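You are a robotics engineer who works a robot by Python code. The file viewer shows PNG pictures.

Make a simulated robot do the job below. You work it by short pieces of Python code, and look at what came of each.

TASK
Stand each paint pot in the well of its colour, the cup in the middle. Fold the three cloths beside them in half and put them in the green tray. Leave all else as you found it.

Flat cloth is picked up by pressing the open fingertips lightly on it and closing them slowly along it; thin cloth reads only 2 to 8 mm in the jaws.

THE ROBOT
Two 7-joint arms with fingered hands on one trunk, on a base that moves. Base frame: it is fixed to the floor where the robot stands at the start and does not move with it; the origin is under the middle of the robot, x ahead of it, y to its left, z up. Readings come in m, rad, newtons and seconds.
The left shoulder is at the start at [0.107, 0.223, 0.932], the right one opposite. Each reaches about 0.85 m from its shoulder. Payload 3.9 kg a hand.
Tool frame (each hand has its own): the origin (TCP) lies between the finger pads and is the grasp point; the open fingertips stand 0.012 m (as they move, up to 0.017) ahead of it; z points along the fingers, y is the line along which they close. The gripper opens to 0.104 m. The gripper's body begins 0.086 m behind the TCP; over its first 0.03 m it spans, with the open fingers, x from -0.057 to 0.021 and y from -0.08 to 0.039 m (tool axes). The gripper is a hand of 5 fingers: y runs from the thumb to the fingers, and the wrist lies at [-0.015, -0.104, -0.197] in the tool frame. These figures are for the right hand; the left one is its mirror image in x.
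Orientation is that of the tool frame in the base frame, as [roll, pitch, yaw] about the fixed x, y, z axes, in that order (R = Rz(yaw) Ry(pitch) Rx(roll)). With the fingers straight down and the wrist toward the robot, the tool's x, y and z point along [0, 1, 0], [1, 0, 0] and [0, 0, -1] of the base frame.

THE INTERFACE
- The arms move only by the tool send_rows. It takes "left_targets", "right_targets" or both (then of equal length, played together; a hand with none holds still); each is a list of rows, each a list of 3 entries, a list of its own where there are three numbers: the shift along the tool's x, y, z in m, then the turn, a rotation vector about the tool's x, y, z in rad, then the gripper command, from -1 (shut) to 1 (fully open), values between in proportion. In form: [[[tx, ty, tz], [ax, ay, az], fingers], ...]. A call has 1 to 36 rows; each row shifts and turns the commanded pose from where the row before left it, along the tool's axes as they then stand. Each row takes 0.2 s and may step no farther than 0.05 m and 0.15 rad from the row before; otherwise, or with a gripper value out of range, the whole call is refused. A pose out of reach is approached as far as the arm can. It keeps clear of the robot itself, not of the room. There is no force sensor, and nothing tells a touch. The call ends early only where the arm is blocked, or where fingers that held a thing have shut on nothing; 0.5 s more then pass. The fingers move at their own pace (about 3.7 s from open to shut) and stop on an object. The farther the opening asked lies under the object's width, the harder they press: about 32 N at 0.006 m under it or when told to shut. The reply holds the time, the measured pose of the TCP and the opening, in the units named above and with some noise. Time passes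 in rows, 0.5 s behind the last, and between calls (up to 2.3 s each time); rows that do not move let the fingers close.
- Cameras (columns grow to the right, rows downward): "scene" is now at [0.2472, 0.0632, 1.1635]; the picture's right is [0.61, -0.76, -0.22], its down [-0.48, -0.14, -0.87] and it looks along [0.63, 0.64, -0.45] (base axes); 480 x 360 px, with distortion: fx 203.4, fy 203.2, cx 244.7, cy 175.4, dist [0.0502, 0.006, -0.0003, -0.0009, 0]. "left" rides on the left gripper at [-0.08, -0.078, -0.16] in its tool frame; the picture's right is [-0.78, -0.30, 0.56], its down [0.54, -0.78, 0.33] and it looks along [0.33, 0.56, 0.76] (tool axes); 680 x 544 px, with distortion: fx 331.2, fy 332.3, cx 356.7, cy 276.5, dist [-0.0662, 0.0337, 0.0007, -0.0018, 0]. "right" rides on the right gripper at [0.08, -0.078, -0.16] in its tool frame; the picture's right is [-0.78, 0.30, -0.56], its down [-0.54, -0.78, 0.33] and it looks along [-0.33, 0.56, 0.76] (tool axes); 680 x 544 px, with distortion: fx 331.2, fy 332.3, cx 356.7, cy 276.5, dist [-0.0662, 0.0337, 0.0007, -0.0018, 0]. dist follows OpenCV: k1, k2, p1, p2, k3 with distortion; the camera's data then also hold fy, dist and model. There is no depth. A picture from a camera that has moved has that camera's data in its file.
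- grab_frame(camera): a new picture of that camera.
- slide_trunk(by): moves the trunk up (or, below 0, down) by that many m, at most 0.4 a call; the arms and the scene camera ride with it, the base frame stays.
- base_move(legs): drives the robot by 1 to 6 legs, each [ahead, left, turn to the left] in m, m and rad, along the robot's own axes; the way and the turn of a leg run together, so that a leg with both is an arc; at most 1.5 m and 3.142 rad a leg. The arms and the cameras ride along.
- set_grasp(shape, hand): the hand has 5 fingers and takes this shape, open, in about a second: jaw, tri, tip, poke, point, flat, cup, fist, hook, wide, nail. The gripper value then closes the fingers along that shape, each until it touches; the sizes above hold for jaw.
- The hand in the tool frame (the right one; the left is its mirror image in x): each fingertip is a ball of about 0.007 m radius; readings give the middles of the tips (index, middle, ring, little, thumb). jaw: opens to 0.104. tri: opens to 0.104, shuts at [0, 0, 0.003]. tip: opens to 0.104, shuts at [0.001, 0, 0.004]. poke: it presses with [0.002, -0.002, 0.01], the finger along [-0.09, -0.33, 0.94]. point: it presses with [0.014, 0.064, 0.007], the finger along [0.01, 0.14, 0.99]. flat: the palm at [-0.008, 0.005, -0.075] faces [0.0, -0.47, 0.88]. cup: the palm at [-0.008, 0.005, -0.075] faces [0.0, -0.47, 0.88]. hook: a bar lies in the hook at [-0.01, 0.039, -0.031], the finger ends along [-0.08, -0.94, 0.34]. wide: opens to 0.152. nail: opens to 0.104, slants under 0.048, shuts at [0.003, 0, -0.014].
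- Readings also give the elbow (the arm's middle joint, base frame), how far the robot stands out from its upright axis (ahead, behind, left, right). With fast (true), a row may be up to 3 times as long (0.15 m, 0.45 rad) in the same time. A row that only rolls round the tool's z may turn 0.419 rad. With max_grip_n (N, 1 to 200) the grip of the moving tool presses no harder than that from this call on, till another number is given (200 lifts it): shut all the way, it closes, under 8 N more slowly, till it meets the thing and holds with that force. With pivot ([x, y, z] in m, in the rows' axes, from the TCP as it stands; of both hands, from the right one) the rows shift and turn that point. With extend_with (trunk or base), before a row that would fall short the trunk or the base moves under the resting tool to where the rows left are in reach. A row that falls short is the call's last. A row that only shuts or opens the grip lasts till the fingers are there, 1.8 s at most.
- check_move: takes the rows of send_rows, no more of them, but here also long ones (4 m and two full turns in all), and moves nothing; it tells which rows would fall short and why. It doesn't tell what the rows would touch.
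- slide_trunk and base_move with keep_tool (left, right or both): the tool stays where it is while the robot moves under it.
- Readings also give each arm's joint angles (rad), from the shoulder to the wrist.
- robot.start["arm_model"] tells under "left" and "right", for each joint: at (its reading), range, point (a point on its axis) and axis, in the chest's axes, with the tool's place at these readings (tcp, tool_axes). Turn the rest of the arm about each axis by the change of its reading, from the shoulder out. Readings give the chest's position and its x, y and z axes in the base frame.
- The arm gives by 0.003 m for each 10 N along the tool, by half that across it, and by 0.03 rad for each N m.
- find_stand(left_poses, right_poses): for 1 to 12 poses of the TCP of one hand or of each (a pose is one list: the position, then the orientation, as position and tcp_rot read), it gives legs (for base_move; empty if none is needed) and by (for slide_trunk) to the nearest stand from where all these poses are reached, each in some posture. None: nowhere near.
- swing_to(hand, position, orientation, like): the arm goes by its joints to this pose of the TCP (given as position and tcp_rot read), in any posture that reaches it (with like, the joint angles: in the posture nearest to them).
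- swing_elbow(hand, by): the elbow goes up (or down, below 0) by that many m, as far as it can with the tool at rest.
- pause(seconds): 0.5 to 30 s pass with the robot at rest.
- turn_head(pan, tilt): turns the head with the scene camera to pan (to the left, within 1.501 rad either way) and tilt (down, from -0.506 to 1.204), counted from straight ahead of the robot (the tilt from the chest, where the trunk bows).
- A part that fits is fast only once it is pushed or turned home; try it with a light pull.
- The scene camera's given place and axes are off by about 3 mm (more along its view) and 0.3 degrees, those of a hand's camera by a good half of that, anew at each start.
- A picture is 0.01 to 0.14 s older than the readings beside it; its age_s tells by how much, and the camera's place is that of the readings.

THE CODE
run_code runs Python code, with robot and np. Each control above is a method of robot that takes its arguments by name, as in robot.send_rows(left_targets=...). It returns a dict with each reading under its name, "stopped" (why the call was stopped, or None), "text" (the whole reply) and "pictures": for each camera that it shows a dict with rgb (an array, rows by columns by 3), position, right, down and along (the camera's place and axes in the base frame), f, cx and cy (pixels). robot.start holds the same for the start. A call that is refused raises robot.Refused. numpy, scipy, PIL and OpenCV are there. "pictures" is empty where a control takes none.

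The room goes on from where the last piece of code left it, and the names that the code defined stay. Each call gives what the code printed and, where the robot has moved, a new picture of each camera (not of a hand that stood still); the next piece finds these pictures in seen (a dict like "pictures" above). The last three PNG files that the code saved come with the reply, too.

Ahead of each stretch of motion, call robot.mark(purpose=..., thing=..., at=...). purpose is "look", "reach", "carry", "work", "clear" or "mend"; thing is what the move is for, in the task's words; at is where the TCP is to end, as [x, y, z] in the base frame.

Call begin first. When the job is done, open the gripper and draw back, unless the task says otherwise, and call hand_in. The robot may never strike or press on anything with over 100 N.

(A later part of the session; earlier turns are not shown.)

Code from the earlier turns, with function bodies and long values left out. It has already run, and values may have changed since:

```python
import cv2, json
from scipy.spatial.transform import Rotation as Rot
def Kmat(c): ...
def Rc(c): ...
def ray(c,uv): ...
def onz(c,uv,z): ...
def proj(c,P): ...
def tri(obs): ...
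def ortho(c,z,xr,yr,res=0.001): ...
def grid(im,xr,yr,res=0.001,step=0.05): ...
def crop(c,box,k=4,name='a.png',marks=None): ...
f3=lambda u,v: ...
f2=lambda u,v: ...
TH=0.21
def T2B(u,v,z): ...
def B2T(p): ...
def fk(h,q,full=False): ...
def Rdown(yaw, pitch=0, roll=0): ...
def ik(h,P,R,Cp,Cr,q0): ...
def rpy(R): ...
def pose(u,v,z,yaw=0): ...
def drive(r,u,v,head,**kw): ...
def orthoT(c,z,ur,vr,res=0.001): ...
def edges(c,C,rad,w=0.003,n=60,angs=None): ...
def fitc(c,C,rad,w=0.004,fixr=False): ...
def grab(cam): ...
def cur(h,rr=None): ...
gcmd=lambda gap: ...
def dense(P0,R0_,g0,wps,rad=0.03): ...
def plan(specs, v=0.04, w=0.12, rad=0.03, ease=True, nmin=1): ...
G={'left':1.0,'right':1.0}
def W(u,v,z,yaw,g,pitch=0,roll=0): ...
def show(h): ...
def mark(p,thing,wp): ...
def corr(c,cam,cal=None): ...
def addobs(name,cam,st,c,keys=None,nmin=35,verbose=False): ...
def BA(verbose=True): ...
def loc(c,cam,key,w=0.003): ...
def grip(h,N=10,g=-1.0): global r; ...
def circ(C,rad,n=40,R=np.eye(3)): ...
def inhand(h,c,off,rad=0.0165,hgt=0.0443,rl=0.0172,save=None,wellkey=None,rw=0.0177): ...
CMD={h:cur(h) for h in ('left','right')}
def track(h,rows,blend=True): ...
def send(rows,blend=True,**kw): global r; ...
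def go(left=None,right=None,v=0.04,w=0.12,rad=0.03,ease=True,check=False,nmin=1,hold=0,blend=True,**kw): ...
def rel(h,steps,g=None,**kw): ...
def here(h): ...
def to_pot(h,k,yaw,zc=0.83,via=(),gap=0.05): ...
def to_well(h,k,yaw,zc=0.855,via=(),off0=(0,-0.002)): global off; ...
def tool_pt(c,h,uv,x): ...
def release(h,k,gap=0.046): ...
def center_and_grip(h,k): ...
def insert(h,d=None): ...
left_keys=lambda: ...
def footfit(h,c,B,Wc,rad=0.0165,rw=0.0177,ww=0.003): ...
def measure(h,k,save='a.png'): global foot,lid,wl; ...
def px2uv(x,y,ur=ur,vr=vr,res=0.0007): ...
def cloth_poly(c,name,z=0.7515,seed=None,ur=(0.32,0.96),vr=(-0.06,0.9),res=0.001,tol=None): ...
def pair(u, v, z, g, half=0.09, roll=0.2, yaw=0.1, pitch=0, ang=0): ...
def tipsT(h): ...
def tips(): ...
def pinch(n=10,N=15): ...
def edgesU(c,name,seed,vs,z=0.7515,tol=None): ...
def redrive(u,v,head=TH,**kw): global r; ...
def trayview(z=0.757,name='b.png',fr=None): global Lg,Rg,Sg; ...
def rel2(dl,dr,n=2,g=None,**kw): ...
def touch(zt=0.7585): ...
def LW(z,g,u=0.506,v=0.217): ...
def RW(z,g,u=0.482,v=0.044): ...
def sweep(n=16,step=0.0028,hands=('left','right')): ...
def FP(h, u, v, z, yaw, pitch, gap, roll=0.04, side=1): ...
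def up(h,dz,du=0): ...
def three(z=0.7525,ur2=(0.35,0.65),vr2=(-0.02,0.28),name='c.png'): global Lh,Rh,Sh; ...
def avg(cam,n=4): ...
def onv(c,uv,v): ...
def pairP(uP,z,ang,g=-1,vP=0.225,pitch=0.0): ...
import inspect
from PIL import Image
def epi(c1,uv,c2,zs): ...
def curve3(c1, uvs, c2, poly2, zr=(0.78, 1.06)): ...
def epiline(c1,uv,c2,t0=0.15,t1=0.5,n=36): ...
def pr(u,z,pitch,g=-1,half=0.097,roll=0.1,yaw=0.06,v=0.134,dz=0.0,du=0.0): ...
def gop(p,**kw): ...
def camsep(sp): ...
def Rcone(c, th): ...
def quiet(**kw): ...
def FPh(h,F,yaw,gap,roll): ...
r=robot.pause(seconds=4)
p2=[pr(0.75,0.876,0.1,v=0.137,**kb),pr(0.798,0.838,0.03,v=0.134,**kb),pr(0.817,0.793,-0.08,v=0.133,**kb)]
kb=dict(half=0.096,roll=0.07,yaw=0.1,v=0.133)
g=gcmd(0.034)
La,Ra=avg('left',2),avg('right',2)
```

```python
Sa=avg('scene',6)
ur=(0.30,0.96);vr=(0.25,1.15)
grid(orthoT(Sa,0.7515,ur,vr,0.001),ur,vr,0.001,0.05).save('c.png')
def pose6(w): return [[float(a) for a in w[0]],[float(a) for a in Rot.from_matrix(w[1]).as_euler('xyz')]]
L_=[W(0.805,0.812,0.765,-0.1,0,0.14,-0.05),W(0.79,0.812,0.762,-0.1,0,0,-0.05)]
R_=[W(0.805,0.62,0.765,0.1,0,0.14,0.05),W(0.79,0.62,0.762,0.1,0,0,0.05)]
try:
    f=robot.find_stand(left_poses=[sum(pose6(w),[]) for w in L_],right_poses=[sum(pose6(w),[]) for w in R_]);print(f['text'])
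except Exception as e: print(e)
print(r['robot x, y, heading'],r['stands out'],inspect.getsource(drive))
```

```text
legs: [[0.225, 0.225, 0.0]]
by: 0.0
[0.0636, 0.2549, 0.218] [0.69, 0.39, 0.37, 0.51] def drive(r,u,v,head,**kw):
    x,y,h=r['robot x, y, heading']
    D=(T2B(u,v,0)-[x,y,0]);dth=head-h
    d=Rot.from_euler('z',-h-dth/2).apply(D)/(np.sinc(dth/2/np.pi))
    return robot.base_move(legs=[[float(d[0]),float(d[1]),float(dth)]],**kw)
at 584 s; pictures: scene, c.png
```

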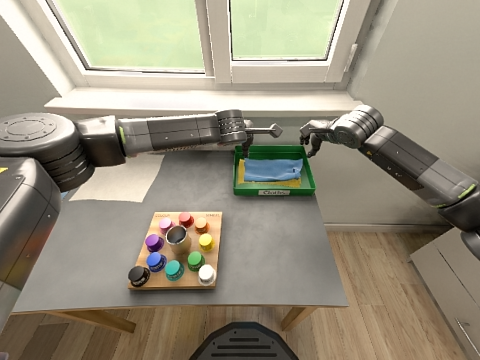

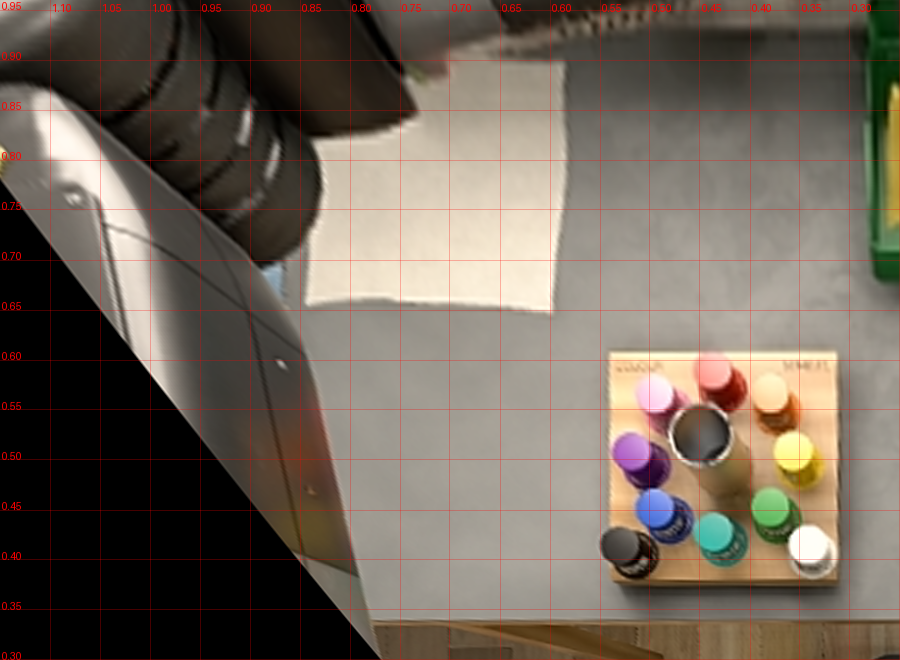

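```python
def asif(w,u,v,hd):
    x,y,h=r['robot x, y, heading'];Rz=Rot.from_euler('z',h-(TH+hd)).as_matrix()
    return (np.array([x,y,0])+Rz@(w[0]-T2B(u,v,0)),Rz@w[1],w[2])
g=gcmd(0.04)
L_=[W(0.77,0.812,0.85,-0.1,g,0.14,-0.05),W(0.80,0.812,0.765,-0.1,g,0.14,-0.05),W(0.79,0.812,0.762,-0.1,g,0,-0.05)]
R_=[W(0.77,0.62,0.85,0.1,g,0.14,0.05),W(0.80,0.62,0.765,0.1,g,0.14,0.05),W(0.79,0.62,0.762,0.1,g,0,0.05)]
for u_,v_,hd in ((0.13,0.50,0),(0.13,0.50,0.25),(0.13,0.52,0.3),(0.13,0.47,0.35),(0.12,0.50,0.4),(0.13,0.55,0.2)):
    ok,t=quiet(left=[asif(w,u_,v_,hd) for w in L_],right=[asif(w,u_,v_,hd) for w in R_],v=0.03,w=0.12,rad=0.001);print(u_,v_,hd,ok,t[:330].replace('\n',' | '))
```

```text
0.13 0.5 0 True 17 every row is in reach | left  | 
0.13 0.5 0.25 True 12 every row is in reach | left  | 
0.13 0.52 0.3 True 11 every row is in reach | left  | 
0.13 0.47 0.35 False 11 left hand would fall short: row 9, 10 (row 9: the arm is stretched; short by 0.011 m and 0.0 rad; the last pose is in reach with the trunk moved by -0.15 m; with extend_with the robot looks for a place from which the rows are in reach) | left  | 
0.12 0.5 0.4 False 10 left hand would fall short: row 7, 8, 9 (row 7: the arm is stretched; short by 0.008 m and 0.0 rad; the last pose is in reach with the trunk moved by -0.15 m; with extend_with the robot looks for a place from which the rows are in reach) | left  | 
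0.13 0.55 0.2 True 12 every row is in reach | left  |
at 584 s; pictures: scene
```

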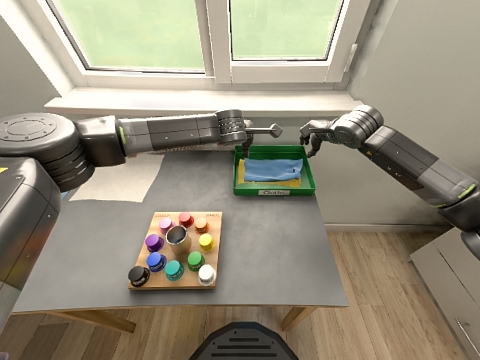

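```python
mark('reach','white cloth',T2B(0.76,0.81,0.86))
redrive(0.13,0.51,TH+0.12)
g=gcmd(0.04)
wl=[W(0.765,0.81,0.86,-0.12,g,0.14,-0.07)];wr=[W(0.765,0.62,0.86,0.12,g,0.14,0.07)]
go(left=wl,right=wr,v=0.035)
La,Ra,Sa=avg('left',3),avg('right',3),avg('scene',3)
ur2=(0.62,0.94);vr2=(0.56,0.88)
Image.fromarray(np.hstack([np.array(grid(orthoT(cx_,0.7515,ur2,vr2,0.0006),ur2,vr2,0.0006,0.02)) for cx_ in (La,Ra,Sa)])).save('c.png')
```

```text
base [0.1353 0.5159 0.    ] 0.321 None 586.9
left t 586.9 uvz [0.757  0.5749 0.9209] rot [-0.025 -0.209  0.008] gap 0.039 q [ 1.65  0.3  -1.72  1.46  0.78 -1.04  1.36] elb [0.45 0.85 1.14] stop None
right t 586.9 uvz [0.779  0.382  0.9207] rot [ 0.112 -0.183  0.204] gap 0.0387 q [ 1.14  0.74 -0.99  1.64 -2.4   1.1  -2.41] elb [0.44 0.11 1.03] stop None
left t 589.8 uvz [0.7664 0.8104 0.8596] rot [-0.038 -0.155 -0.12 ] gap 0.039 q [ 1.6   0.73 -1.81  1.33  1.22 -0.56  0.63] elb [0.37 0.97 1.12] stop None
right t 589.8 uvz [0.7656 0.6211 0.8586] rot [ 0.093 -0.125  0.122] gap 0.0387 q [ 1.31  0.13 -1.35  1.23 -2.62  1.19 -1.96] elb [0.5  0.31 1.03] stop None
at 590 s; pictures: scene, right, left, c.png
```

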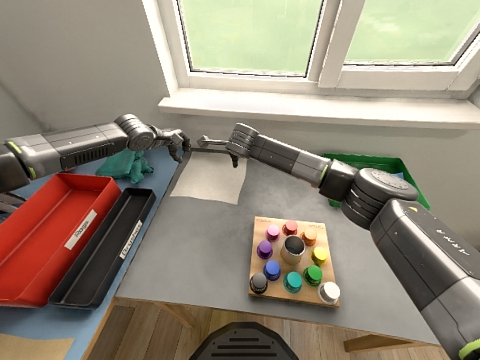

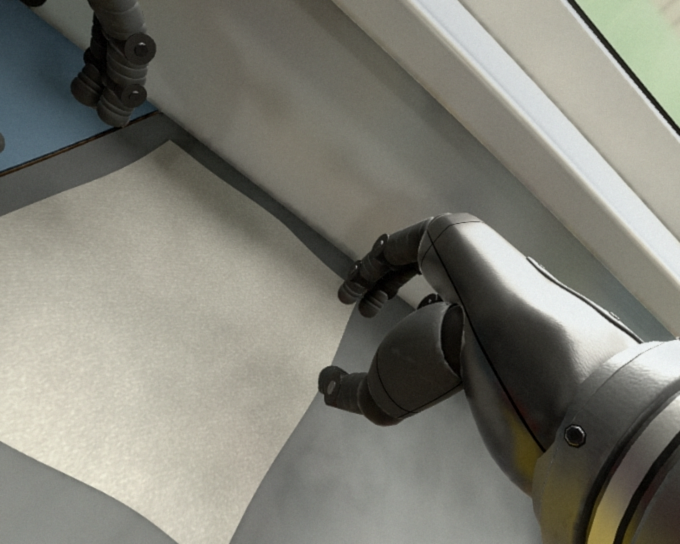

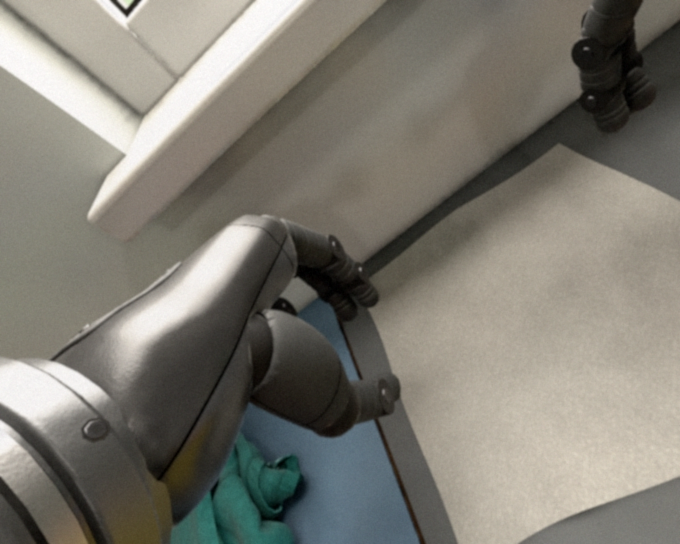

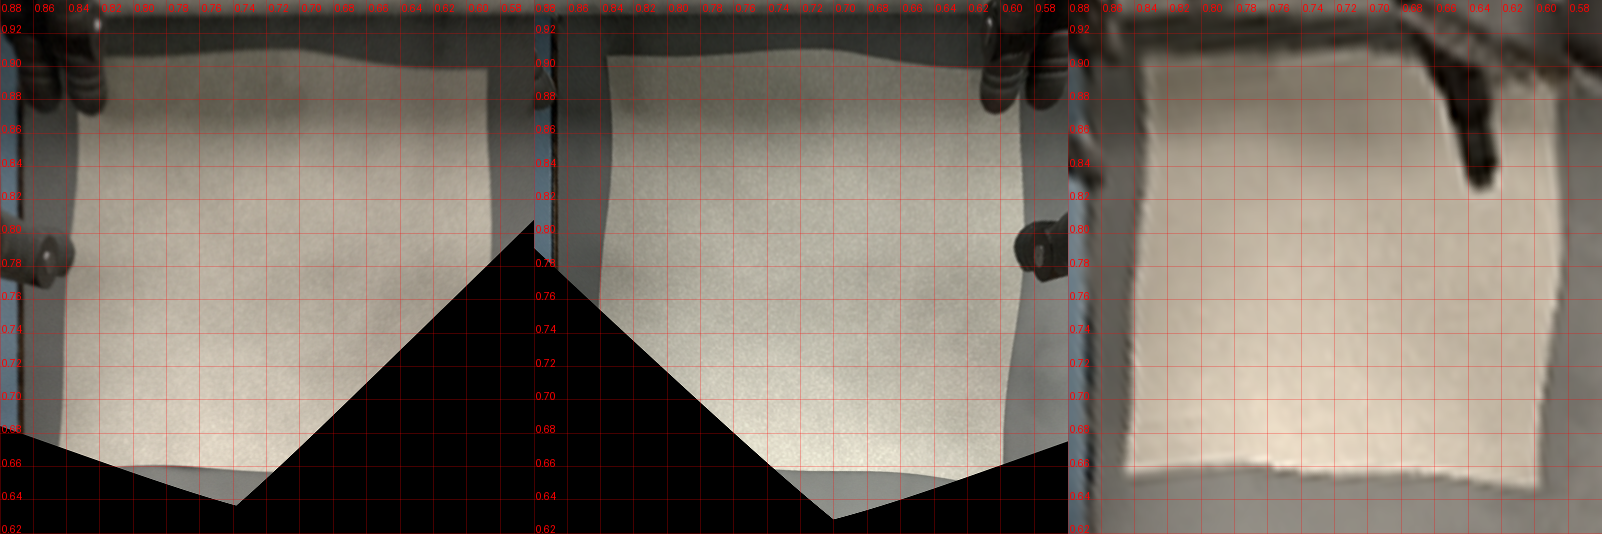

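```python
gap=0.06
a=FP('left',0.7445,0.813,0.765,-0.12,0.16,gap,0.05,-1);b=FP('right',0.736,0.611,0.765,0.08,0.16,gap,0.05,-1)
mark('reach','white cloth',a)
go(left=[a],right=[b],v=0.025,hold=1);tips()
print(quiet(left=[(a[0]+T2B(0.03,0,-0.008),a[1],a[2])],right=[(b[0]+T2B(0.03,0,-0.008),b[1],b[2])],v=0.005)[1])
```

```text
left t 591.4 uvz [0.7802 0.8081 0.7734] rot [-0.015 -0.162 -0.125] gap 0.0583 q [ 1.43  0.62 -1.83  1.13  1.12 -0.4   0.66] elb [0.39 0.94 1.08] stop None
right t 591.4 uvz [0.7719 0.6135 0.7734] rot [ 0.085 -0.146  0.08 ] gap 0.0583 q [ 1.28  0.09 -1.58  1.07 -2.67  1.   -1.77] elb [0.49 0.32 1.02] stop None
left cmd [0.7804 0.8086 0.7737] tips [0.816  0.7943 0.7761 0.8185 0.8126 0.7753 0.7439 0.8123 0.7642]
right cmd [0.7721 0.6137 0.7737] tips [0.8088 0.6255 0.7753 0.809  0.6089 0.7747 0.7349 0.6111 0.7644]
8 every row is in reach
left
at 591 s; pictures: scene, right, left
```

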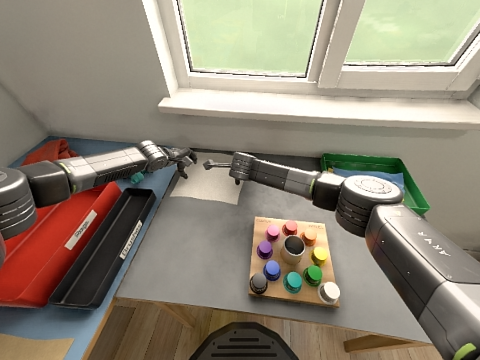

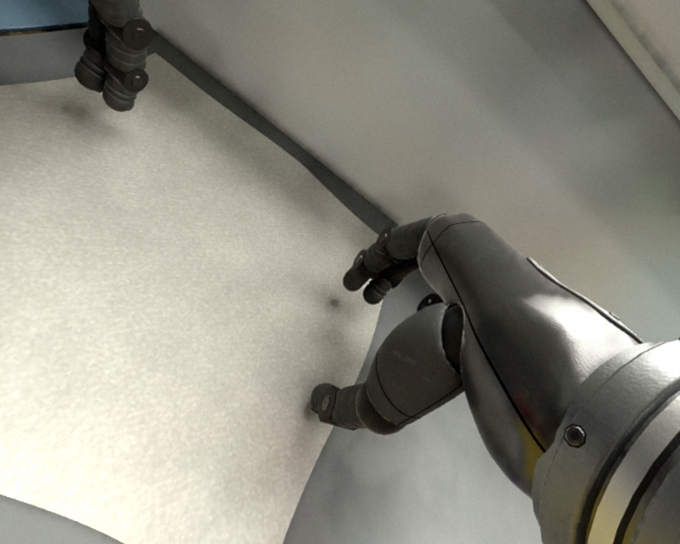

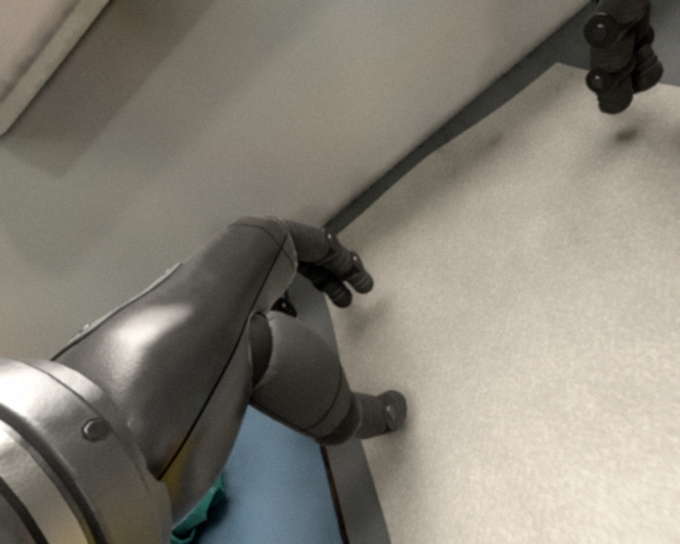

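```python
def relb(steps,**kw):
    rows={}
    for h in ('left','right'):
        P,R=CMD[h];rows[h+'_targets']=[[[float(a) for a in R.T@T2B(*s_)],[0,0,0],G[h]] for s_ in steps]
    return send(rows,False,**kw)
mark('work','white cloth',CMD['left'][0]+T2B(0.024,0,-0.007))
relb([(0,0,-0.0045),(0,0,-0.0026),(0,0,0)]+[(0.004,0,0)]*6);tips()
def whiteview(z=0.7515,name='c.png'):
    global La,Ra,Sa
    La,Ra,Sa=avg('left',2),avg('right',2),avg('scene',3)
    ur2=(0.62,0.94);vr2=(0.56,0.88)
    Image.fromarray(np.hstack([np.array(grid(orthoT(cx_,z,ur2,vr2,0.0006),ur2,vr2,0.0006,0.02)) for cx_ in (La,Ra,Sa)])).save(name)
whiteview()
```

```text
left t 593.6 uvz [0.8029 0.808  0.7683] rot [-0.019 -0.154 -0.124] gap 0.0622 q [ 1.41  0.52 -1.81  0.94  1.34 -0.39  0.43] elb [0.4  0.92 1.07] stop None
right t 593.6 uvz [0.7948 0.6138 0.7677] rot [ 0.084 -0.141  0.081] gap 0.0568 q [ 1.28  0.04 -1.57  0.9  -2.62  0.91 -1.84] elb [0.49 0.34 1.02] stop None
left cmd [0.8044 0.8086 0.7666] tips [0.8387 0.7942 0.7707 0.8412 0.8125 0.7698 0.7643 0.8131 0.7588]
right cmd [0.7961 0.6137 0.7666] tips [0.8316 0.6259 0.7694 0.8319 0.6093 0.7688 0.7628 0.612  0.7594]
at 594 s; pictures: scene, right, left, c.png
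```

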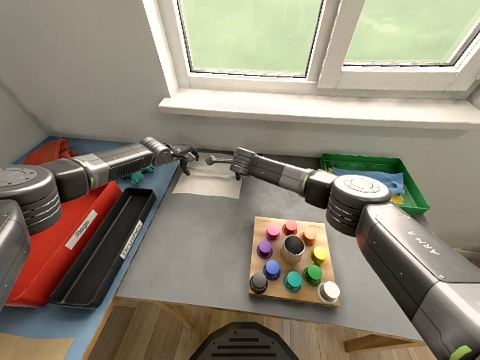

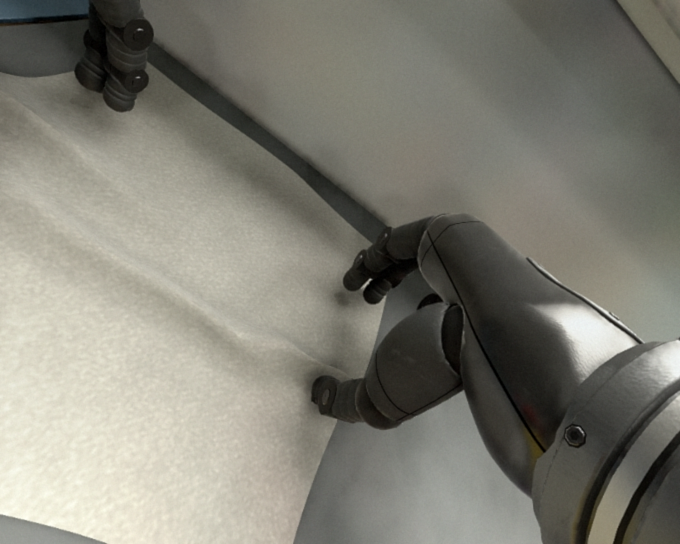

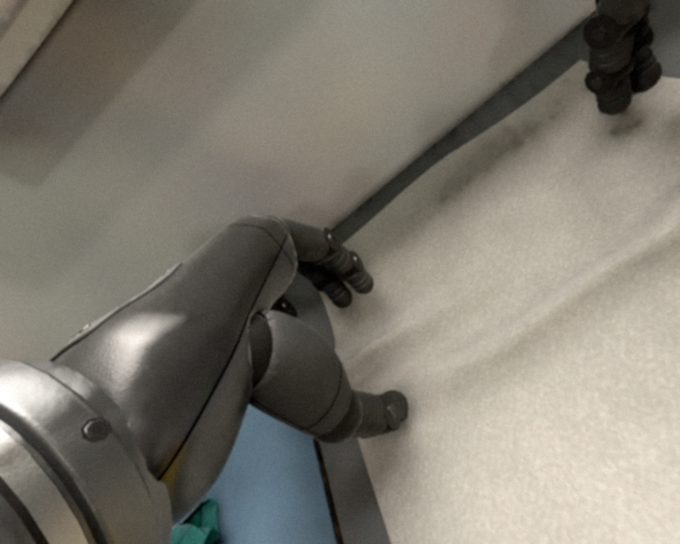

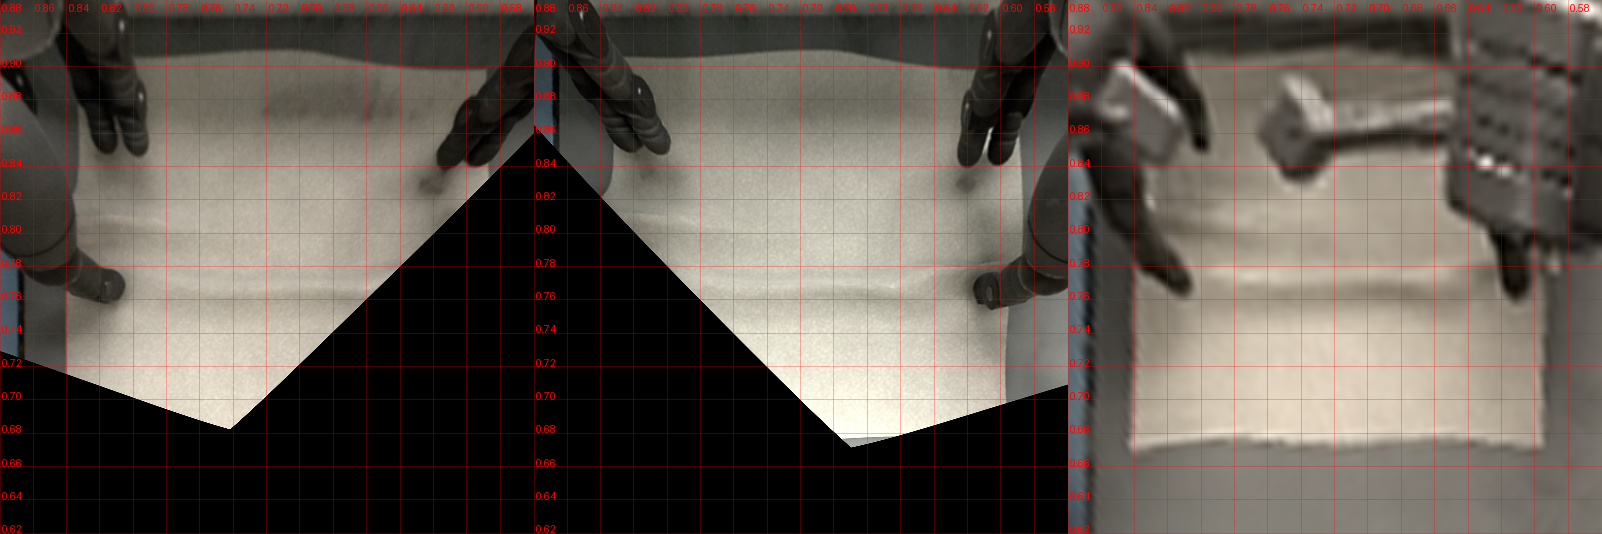

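```python
rel2((0.012,0,0.0003),(0.009,0,0.0003),n=3);tips();whiteview()
def boost(I):
    a=np.array(I).astype(float);a=cv2.GaussianBlur(a,(0,0),2);return Image.fromarray(np.clip((a-130)*3.0+128,0,255).astype('uint8'))
boost(crop(La,(300,260,680,460),3,None)).save('a.png');boost(crop(Ra,(0,40,400,460),3,None)).save('b.png')
```

```text
left t 595.1 uvz [0.8159 0.808  0.7679] rot [-0.017 -0.163 -0.124] gap 0.0583 q [ 1.4   0.48 -1.78  0.86  1.42 -0.39  0.32] elb [0.41 0.9  1.06] stop None
right t 595.1 uvz [0.8045 0.6144 0.7681] rot [ 0.084 -0.143  0.079] gap 0.0605 q [ 1.28  0.01 -1.57  0.84 -2.6   0.88 -1.87] elb [0.49 0.35 1.02] stop None
left cmd [0.8164 0.8086 0.7669] tips [0.8517 0.7942 0.7707 0.8541 0.8125 0.7698 0.7794 0.8122 0.7595]
right cmd [0.8051 0.6137 0.7669] tips [0.8414 0.6264 0.7699 0.8416 0.6098 0.7692 0.766  0.611  0.7589]
at 595 s; pictures: scene, right, left, c.png, a.png, b.png
```

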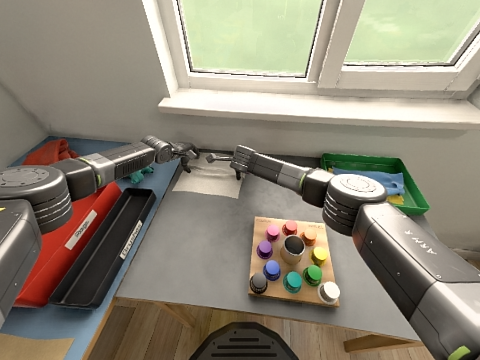

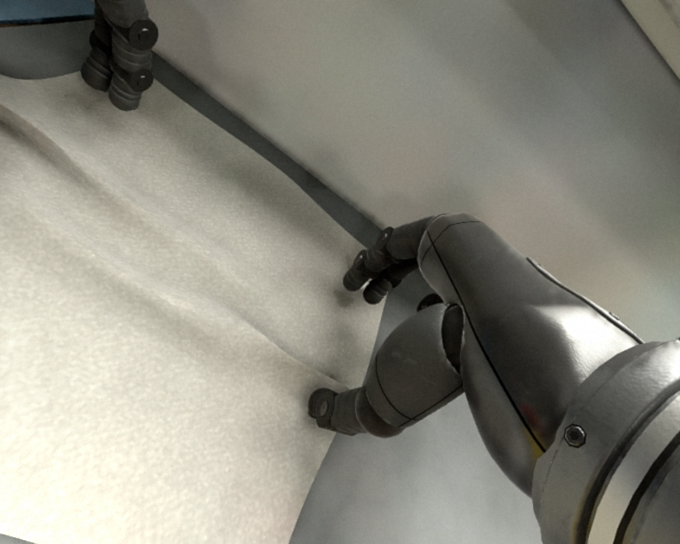

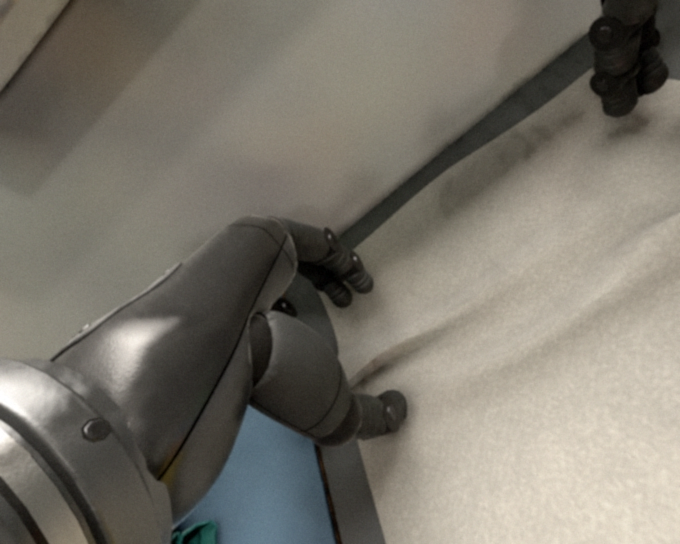

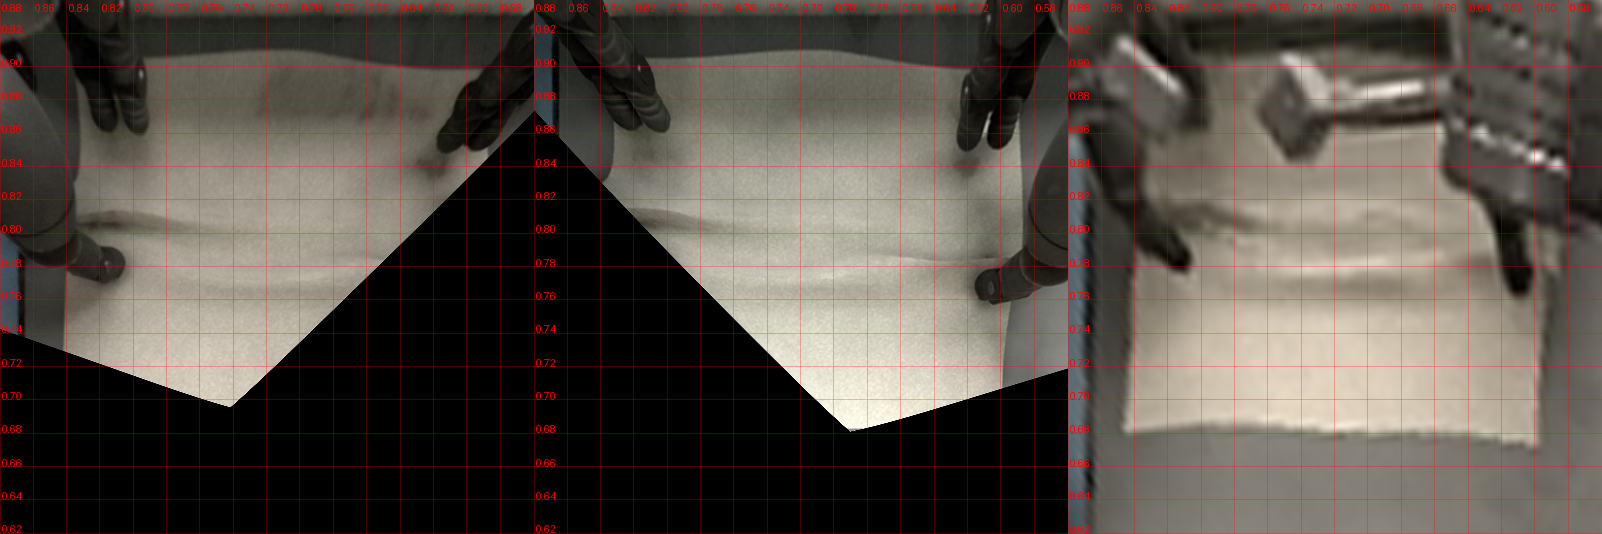

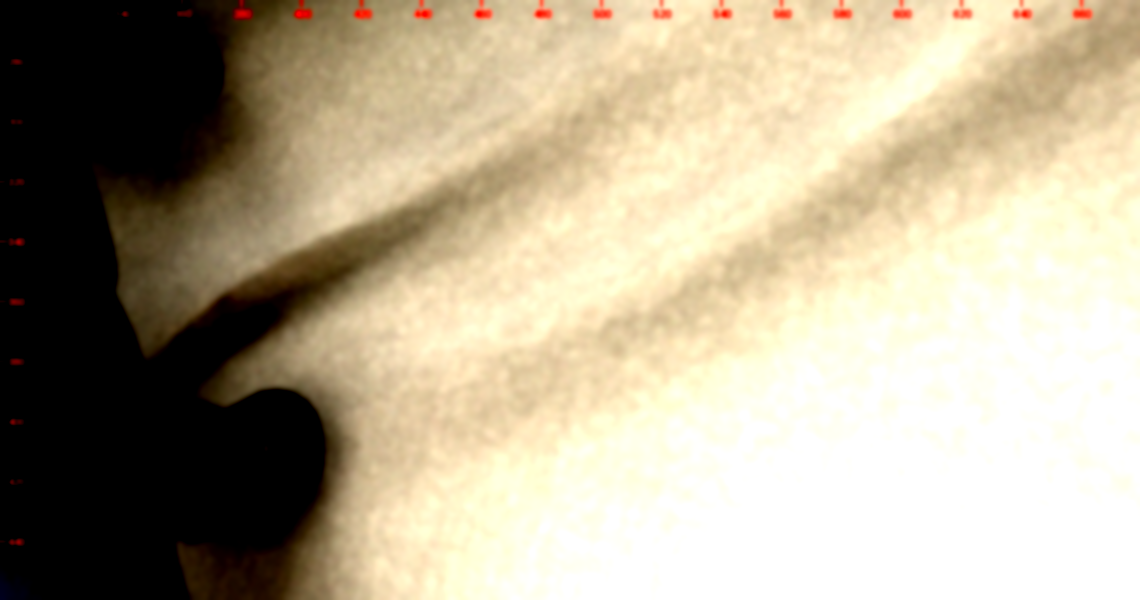

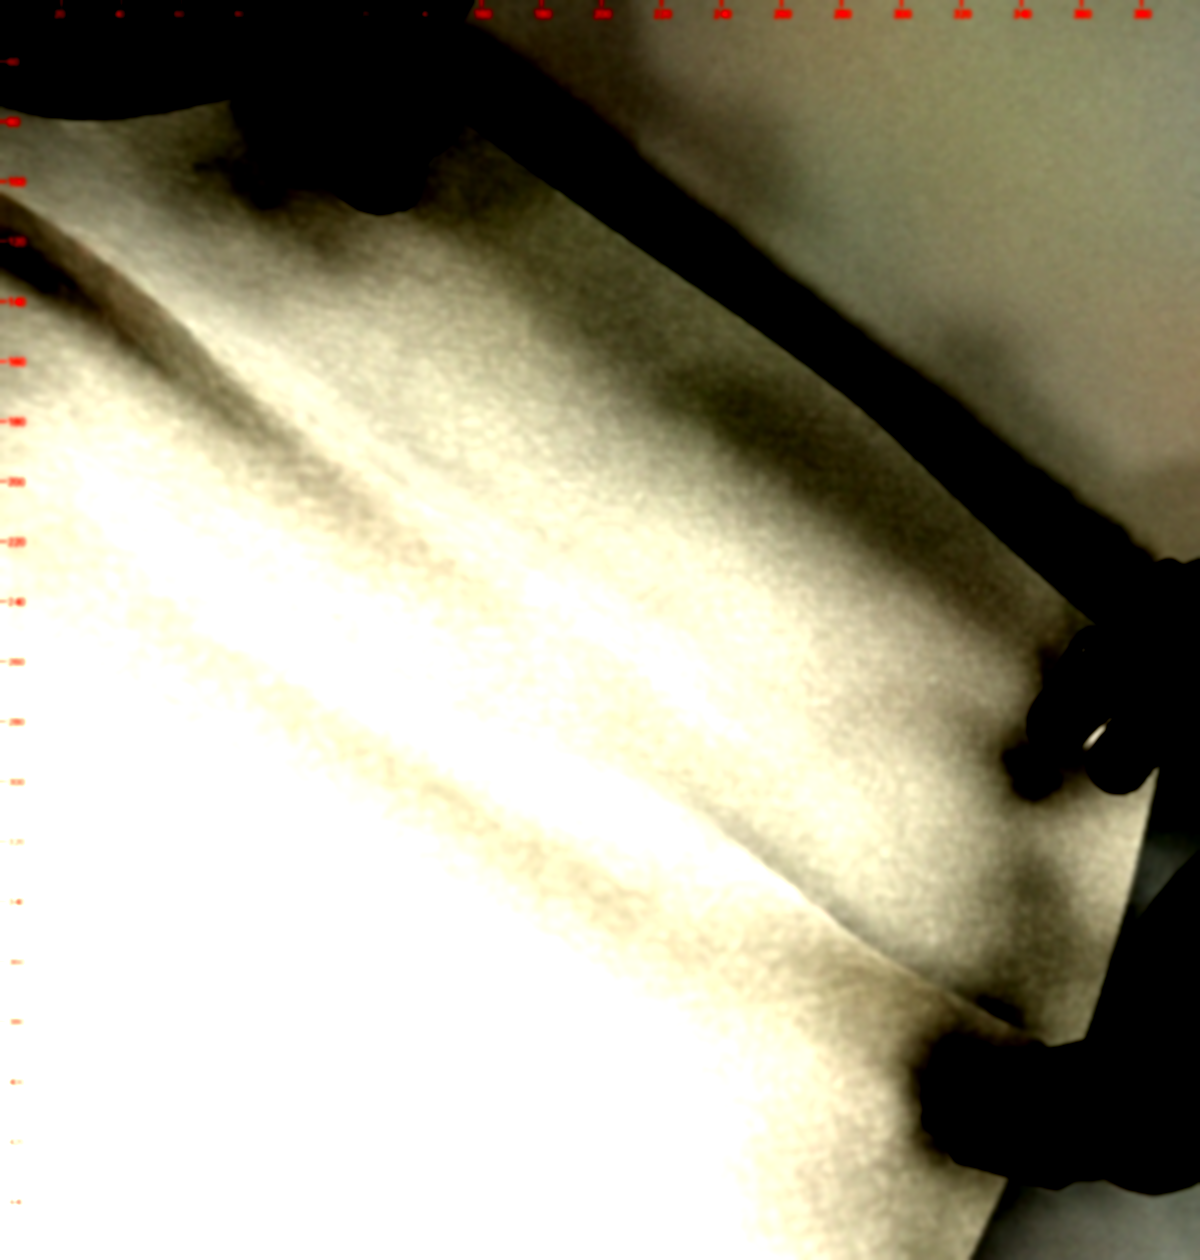

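```python
whiteview(0.757)
show('left'); show('right')
print(tipsT('left')); print(tipsT('right'))
```

```text
left t 595.1 uvz [0.8159 0.808  0.7679] rot [-0.017 -0.163 -0.124] gap 0.0583 q [ 1.4   0.48 -1.78  0.86  1.42 -0.39  0.32] elb [0.41 0.9  1.06] stop None
right t 595.1 uvz [0.8045 0.6144 0.7681] rot [ 0.084 -0.143  0.079] gap 0.0605 q [ 1.28  0.01 -1.57  0.84 -2.6   0.88 -1.87] elb [0.49 0.35 1.02] stop None
[[0.8517 0.7942 0.7707]
 [0.8541 0.8125 0.7698]
 [0.7794 0.8122 0.7595]]
[[0.8414 0.6264 0.7699]
 [0.8416 0.6098 0.7692]
 [0.766  0.611  0.7589]]
at 595 s; pictures: c.png
```

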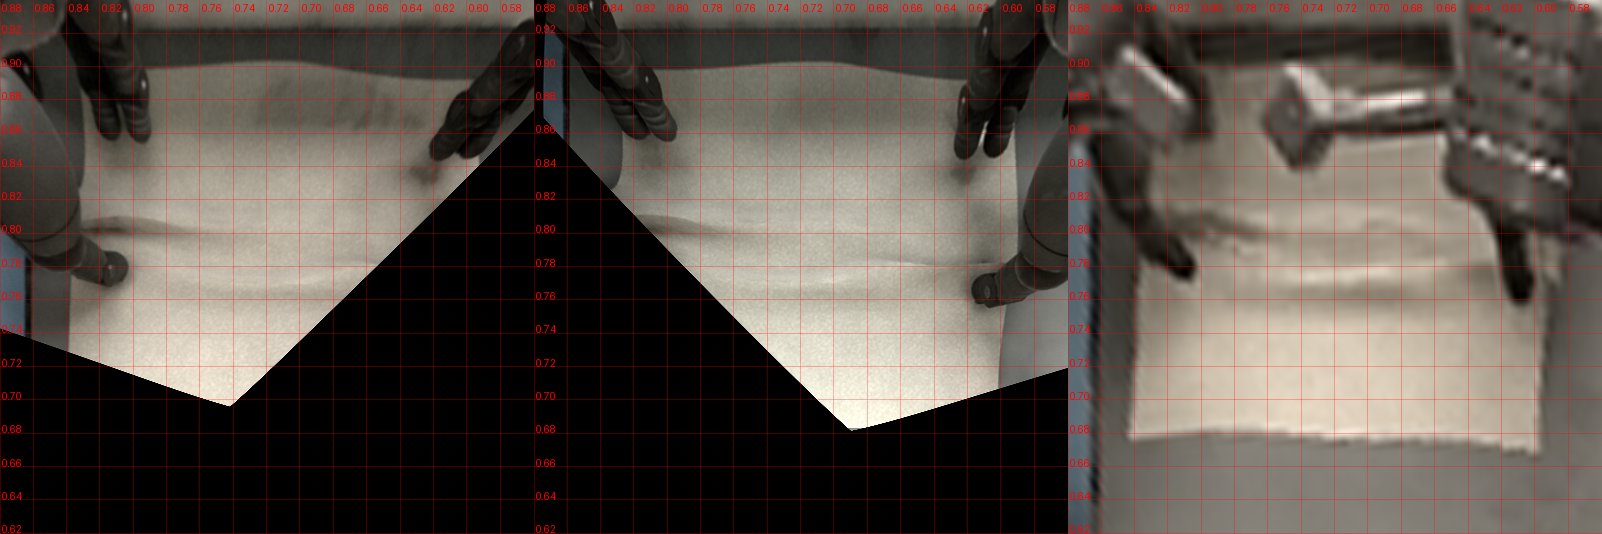

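```python
Image.fromarray(np.hstack([np.clip(La['rgb'],0,255).astype(np.uint8),np.clip(Ra['rgb'],0,255).astype(np.uint8)])).save('a.png')
```

```text
at 595 s; pictures: a.png
```

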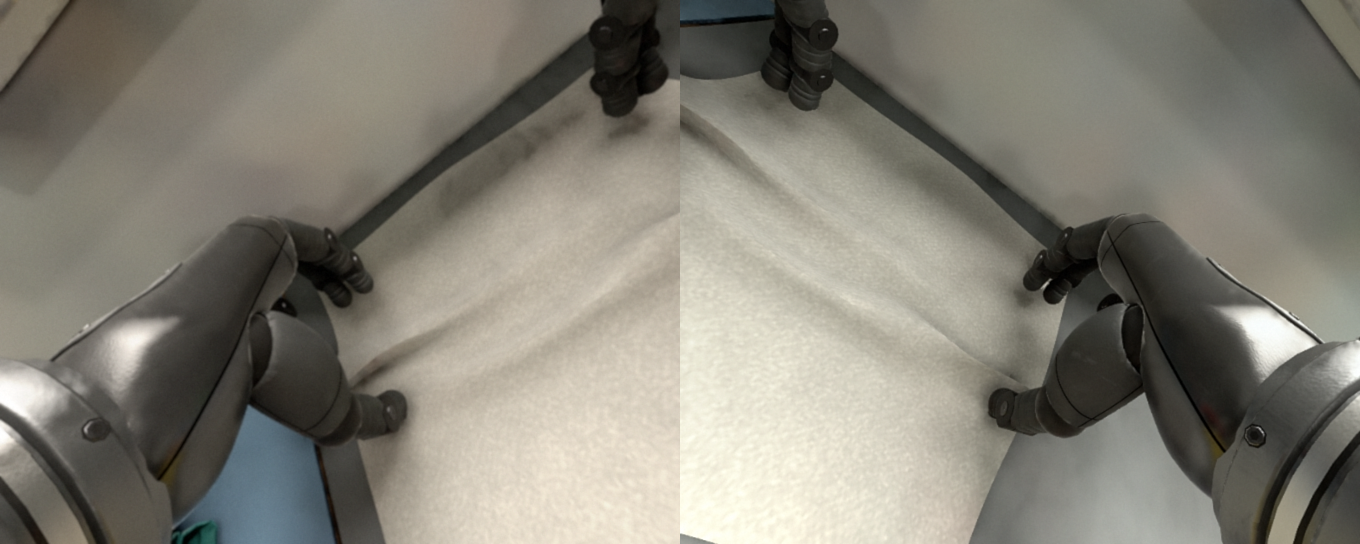

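```python
gl,gr=gcmd(0.038),gcmd(0.035)
L1=W(0.8140,0.8088,0.7715,-0.12,gcmd(0.056),0.14,-0.05); R1=W(0.8035,0.6135,0.7715,0.08,gcmd(0.056),0.14,0.05)
L2=W(0.7965,0.810,0.7705,-0.09,gl,0.0,-0.05); R2=W(0.7875,0.6125,0.7705,0.08,gr,0.0,0.05)
L3=W(0.7965,0.810,0.7632,-0.09,gl,0.0,-0.05); R3=W(0.7875,0.6125,0.7632,0.08,gr,0.0,0.05)
sp={'left':dense(*CMD['left'],G['left'],[L1,L2,L3],rad=0.004),'right':dense(*CMD['right'],G['right'],[R1,R2,R3],rad=0.004)}
print(camsep(sp))
print(quiet(left=[L1,L2,L3],right=[R1,R2,R3],v=0.007,w=0.04,rad=0.004))
```

```text
[[0.195 0.195 0.195 0.196 0.196 0.197 0.197 0.198 0.198 0.198 0.198]
 [0.073 0.073 0.073 0.073 0.072 0.07  0.069 0.068 0.068 0.068 0.068]]
(True, '8 every row is in reach\nleft \n')
at 595 s; pictures: scene
```

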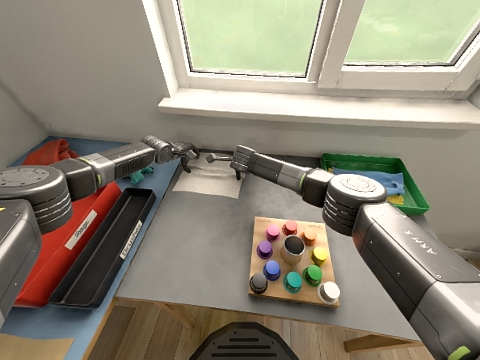

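```python
robot.mark(purpose='reach',thing='white cloth',at=[float(a) for a in L3[0]])
go(left=[L1,L2,L3],right=[R1,R2,R3],v=0.007,w=0.04,rad=0.004)
print(tipsT('left')); print(tipsT('right'))
whiteview(0.757)
Image.fromarray(np.hstack([np.array(crop(La,(280,230,520,470),3,None)),np.array(crop(Ra,(160,230,400,470),3,None))])).save('a.png')
```

```text
left t 597.1 uvz [0.7964 0.8097 0.763 ] rot [-0.05  -0.012 -0.091] gap 0.039 q [ 1.42  0.47 -1.78  0.84  1.49 -0.57  0.29] elb [0.41 0.9  1.07] stop None
right t 597.1 uvz [0.7879 0.6124 0.7634] rot [0.046 0.01  0.078] gap 0.0338 q [ 1.3  -0.01 -1.53  0.78 -2.4   0.95 -2.04] elb [0.49 0.35 1.03] stop None
[[0.8216 0.7978 0.7602]
 [0.8229 0.8166 0.7594]
 [0.7702 0.8116 0.7595]]
[[0.8119 0.6229 0.7596]
 [0.8117 0.606  0.7592]
 [0.7624 0.61   0.7602]]
at 597 s; pictures: scene, right, left, c.png, a.png
```

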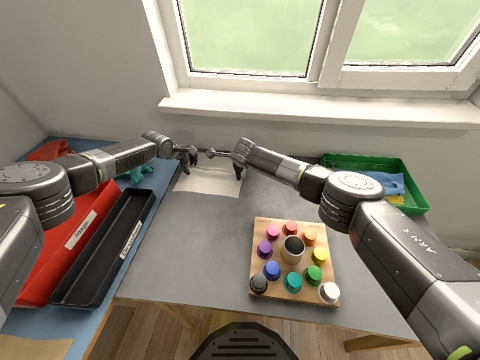

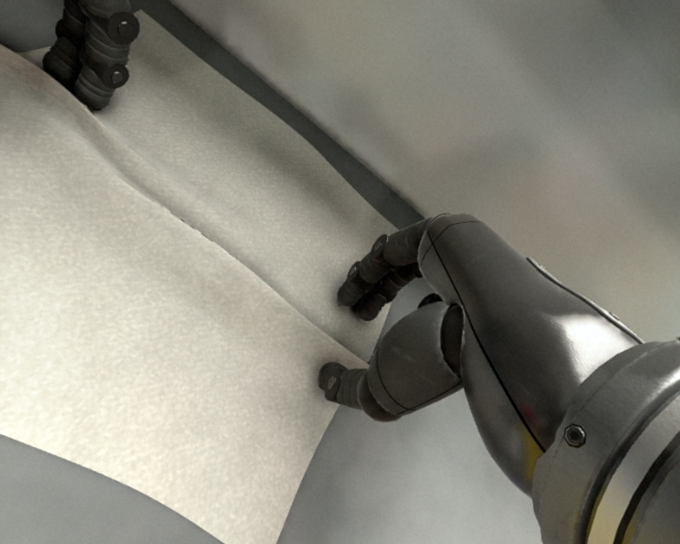

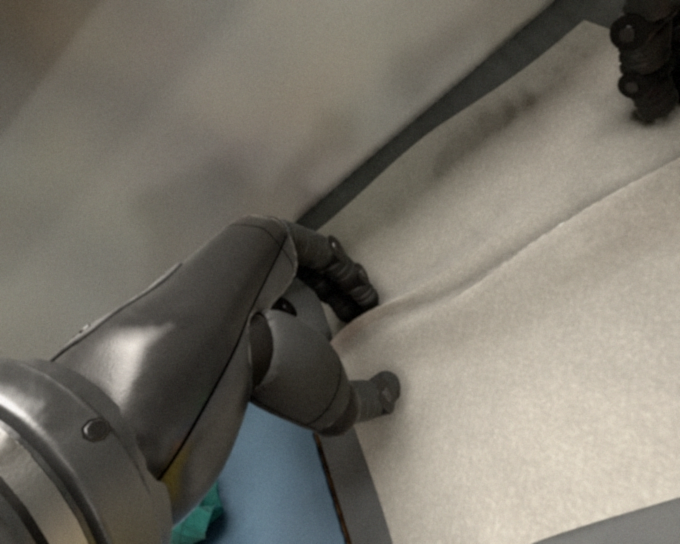

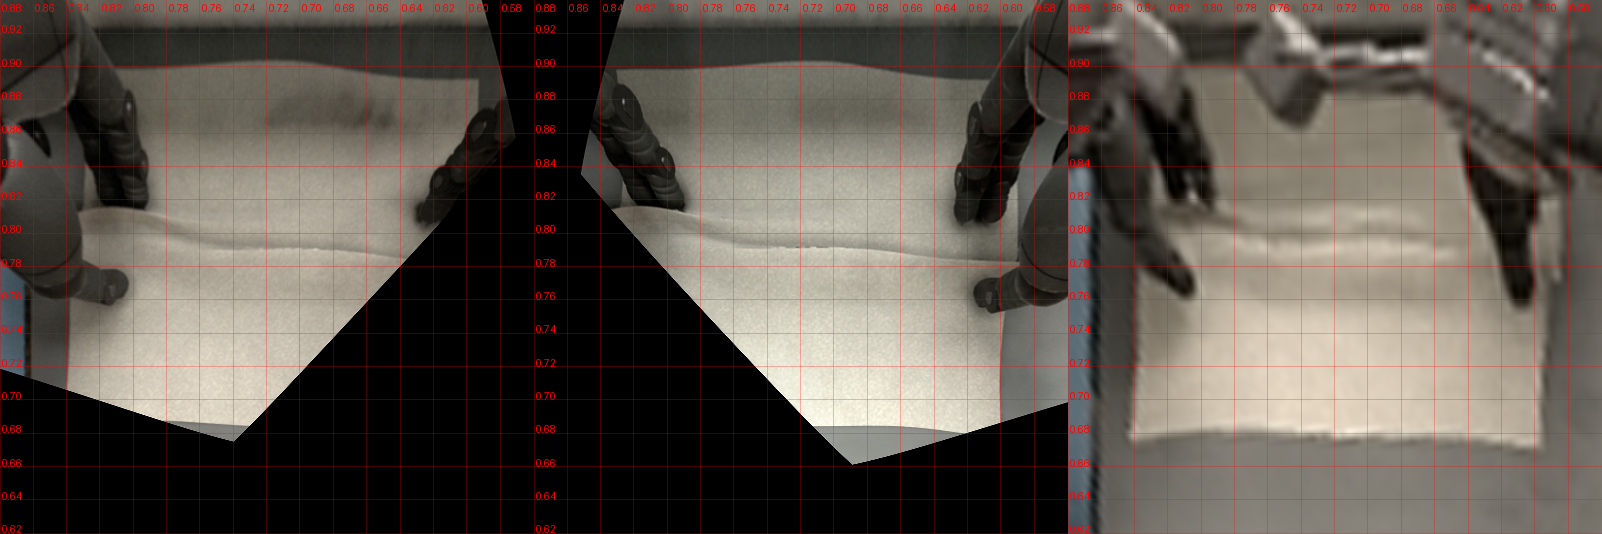

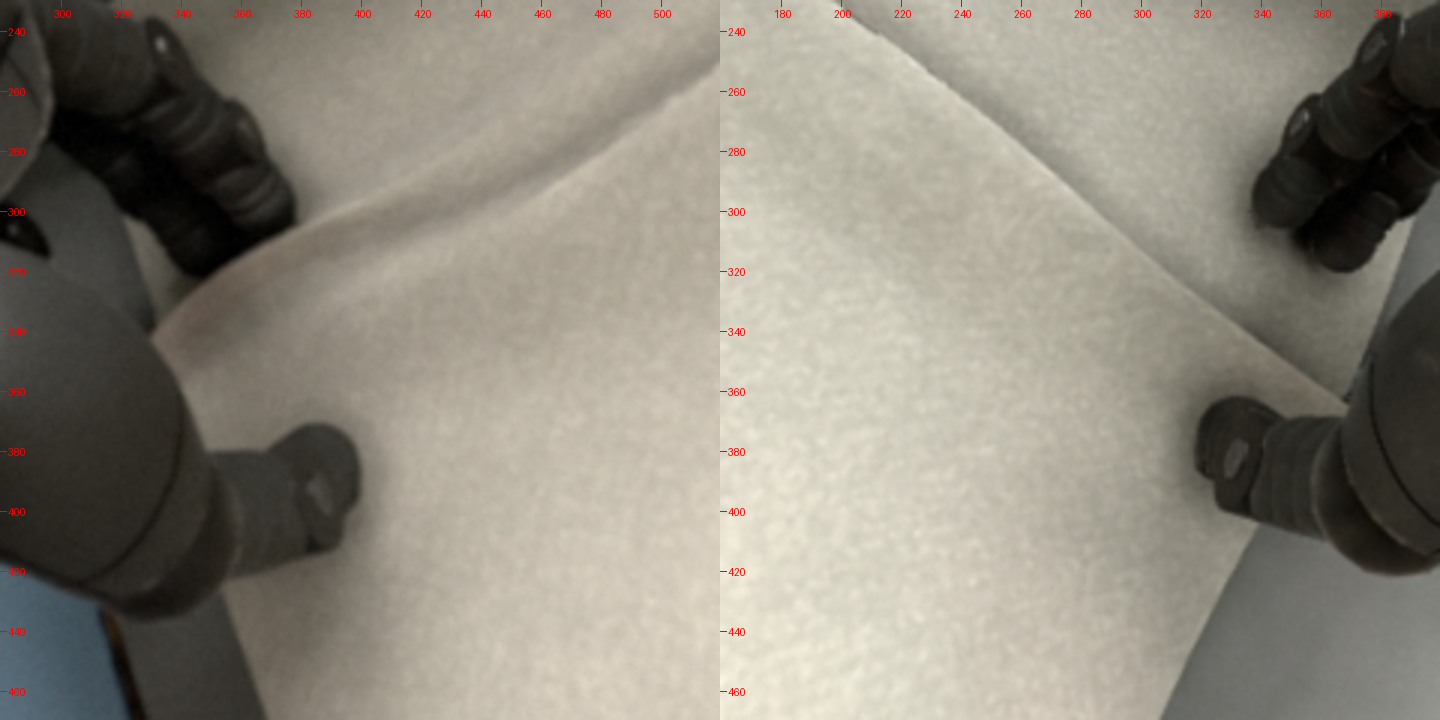

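```python
robot.mark(purpose='reach',thing='white cloth',at=[float(a) for a in L3[0]])
rows={'left_targets':[[[0,0,0.0003],[0,0,0],G['left']],[[0,0,0],[0,0,0],-1]],'right_targets':[[[0,0,0.0007],[0,0,0],G['right']],[[0,0,0],[0,0,0],-1]]}
send(rows,False,max_grip_n=7.5)
print(tipsT('left')); print(tipsT('right'))
whiteview(0.757)
Image.fromarray(np.hstack([np.array(crop(La,(280,230,520,470),3,None)),np.array(crop(Ra,(160,230,400,470),3,None))])).save('a.png')
```

```text
left t 599.9 uvz [0.7977 0.8095 0.7645] rot [-0.049 -0.016 -0.091] gap 0.0 q [ 1.42  0.46 -1.77  0.84  1.49 -0.57  0.28] elb [0.41 0.9  1.07] stop None
right t 599.9 uvz [0.7866 0.613  0.7628] rot [0.046 0.011 0.079] gap 0.0 q [ 1.3  -0.01 -1.53  0.78 -2.4   0.95 -2.04] elb [0.49 0.35 1.03] stop None
[[0.8017 0.8    0.7617]
 [0.8023 0.8165 0.7589]
 [0.7884 0.8104 0.7605]]
[[0.7864 0.6212 0.7585]
 [0.7916 0.6046 0.7607]
 [0.7818 0.6118 0.7601]]
at 600 s; pictures: scene, right, left, c.png, a.png
```

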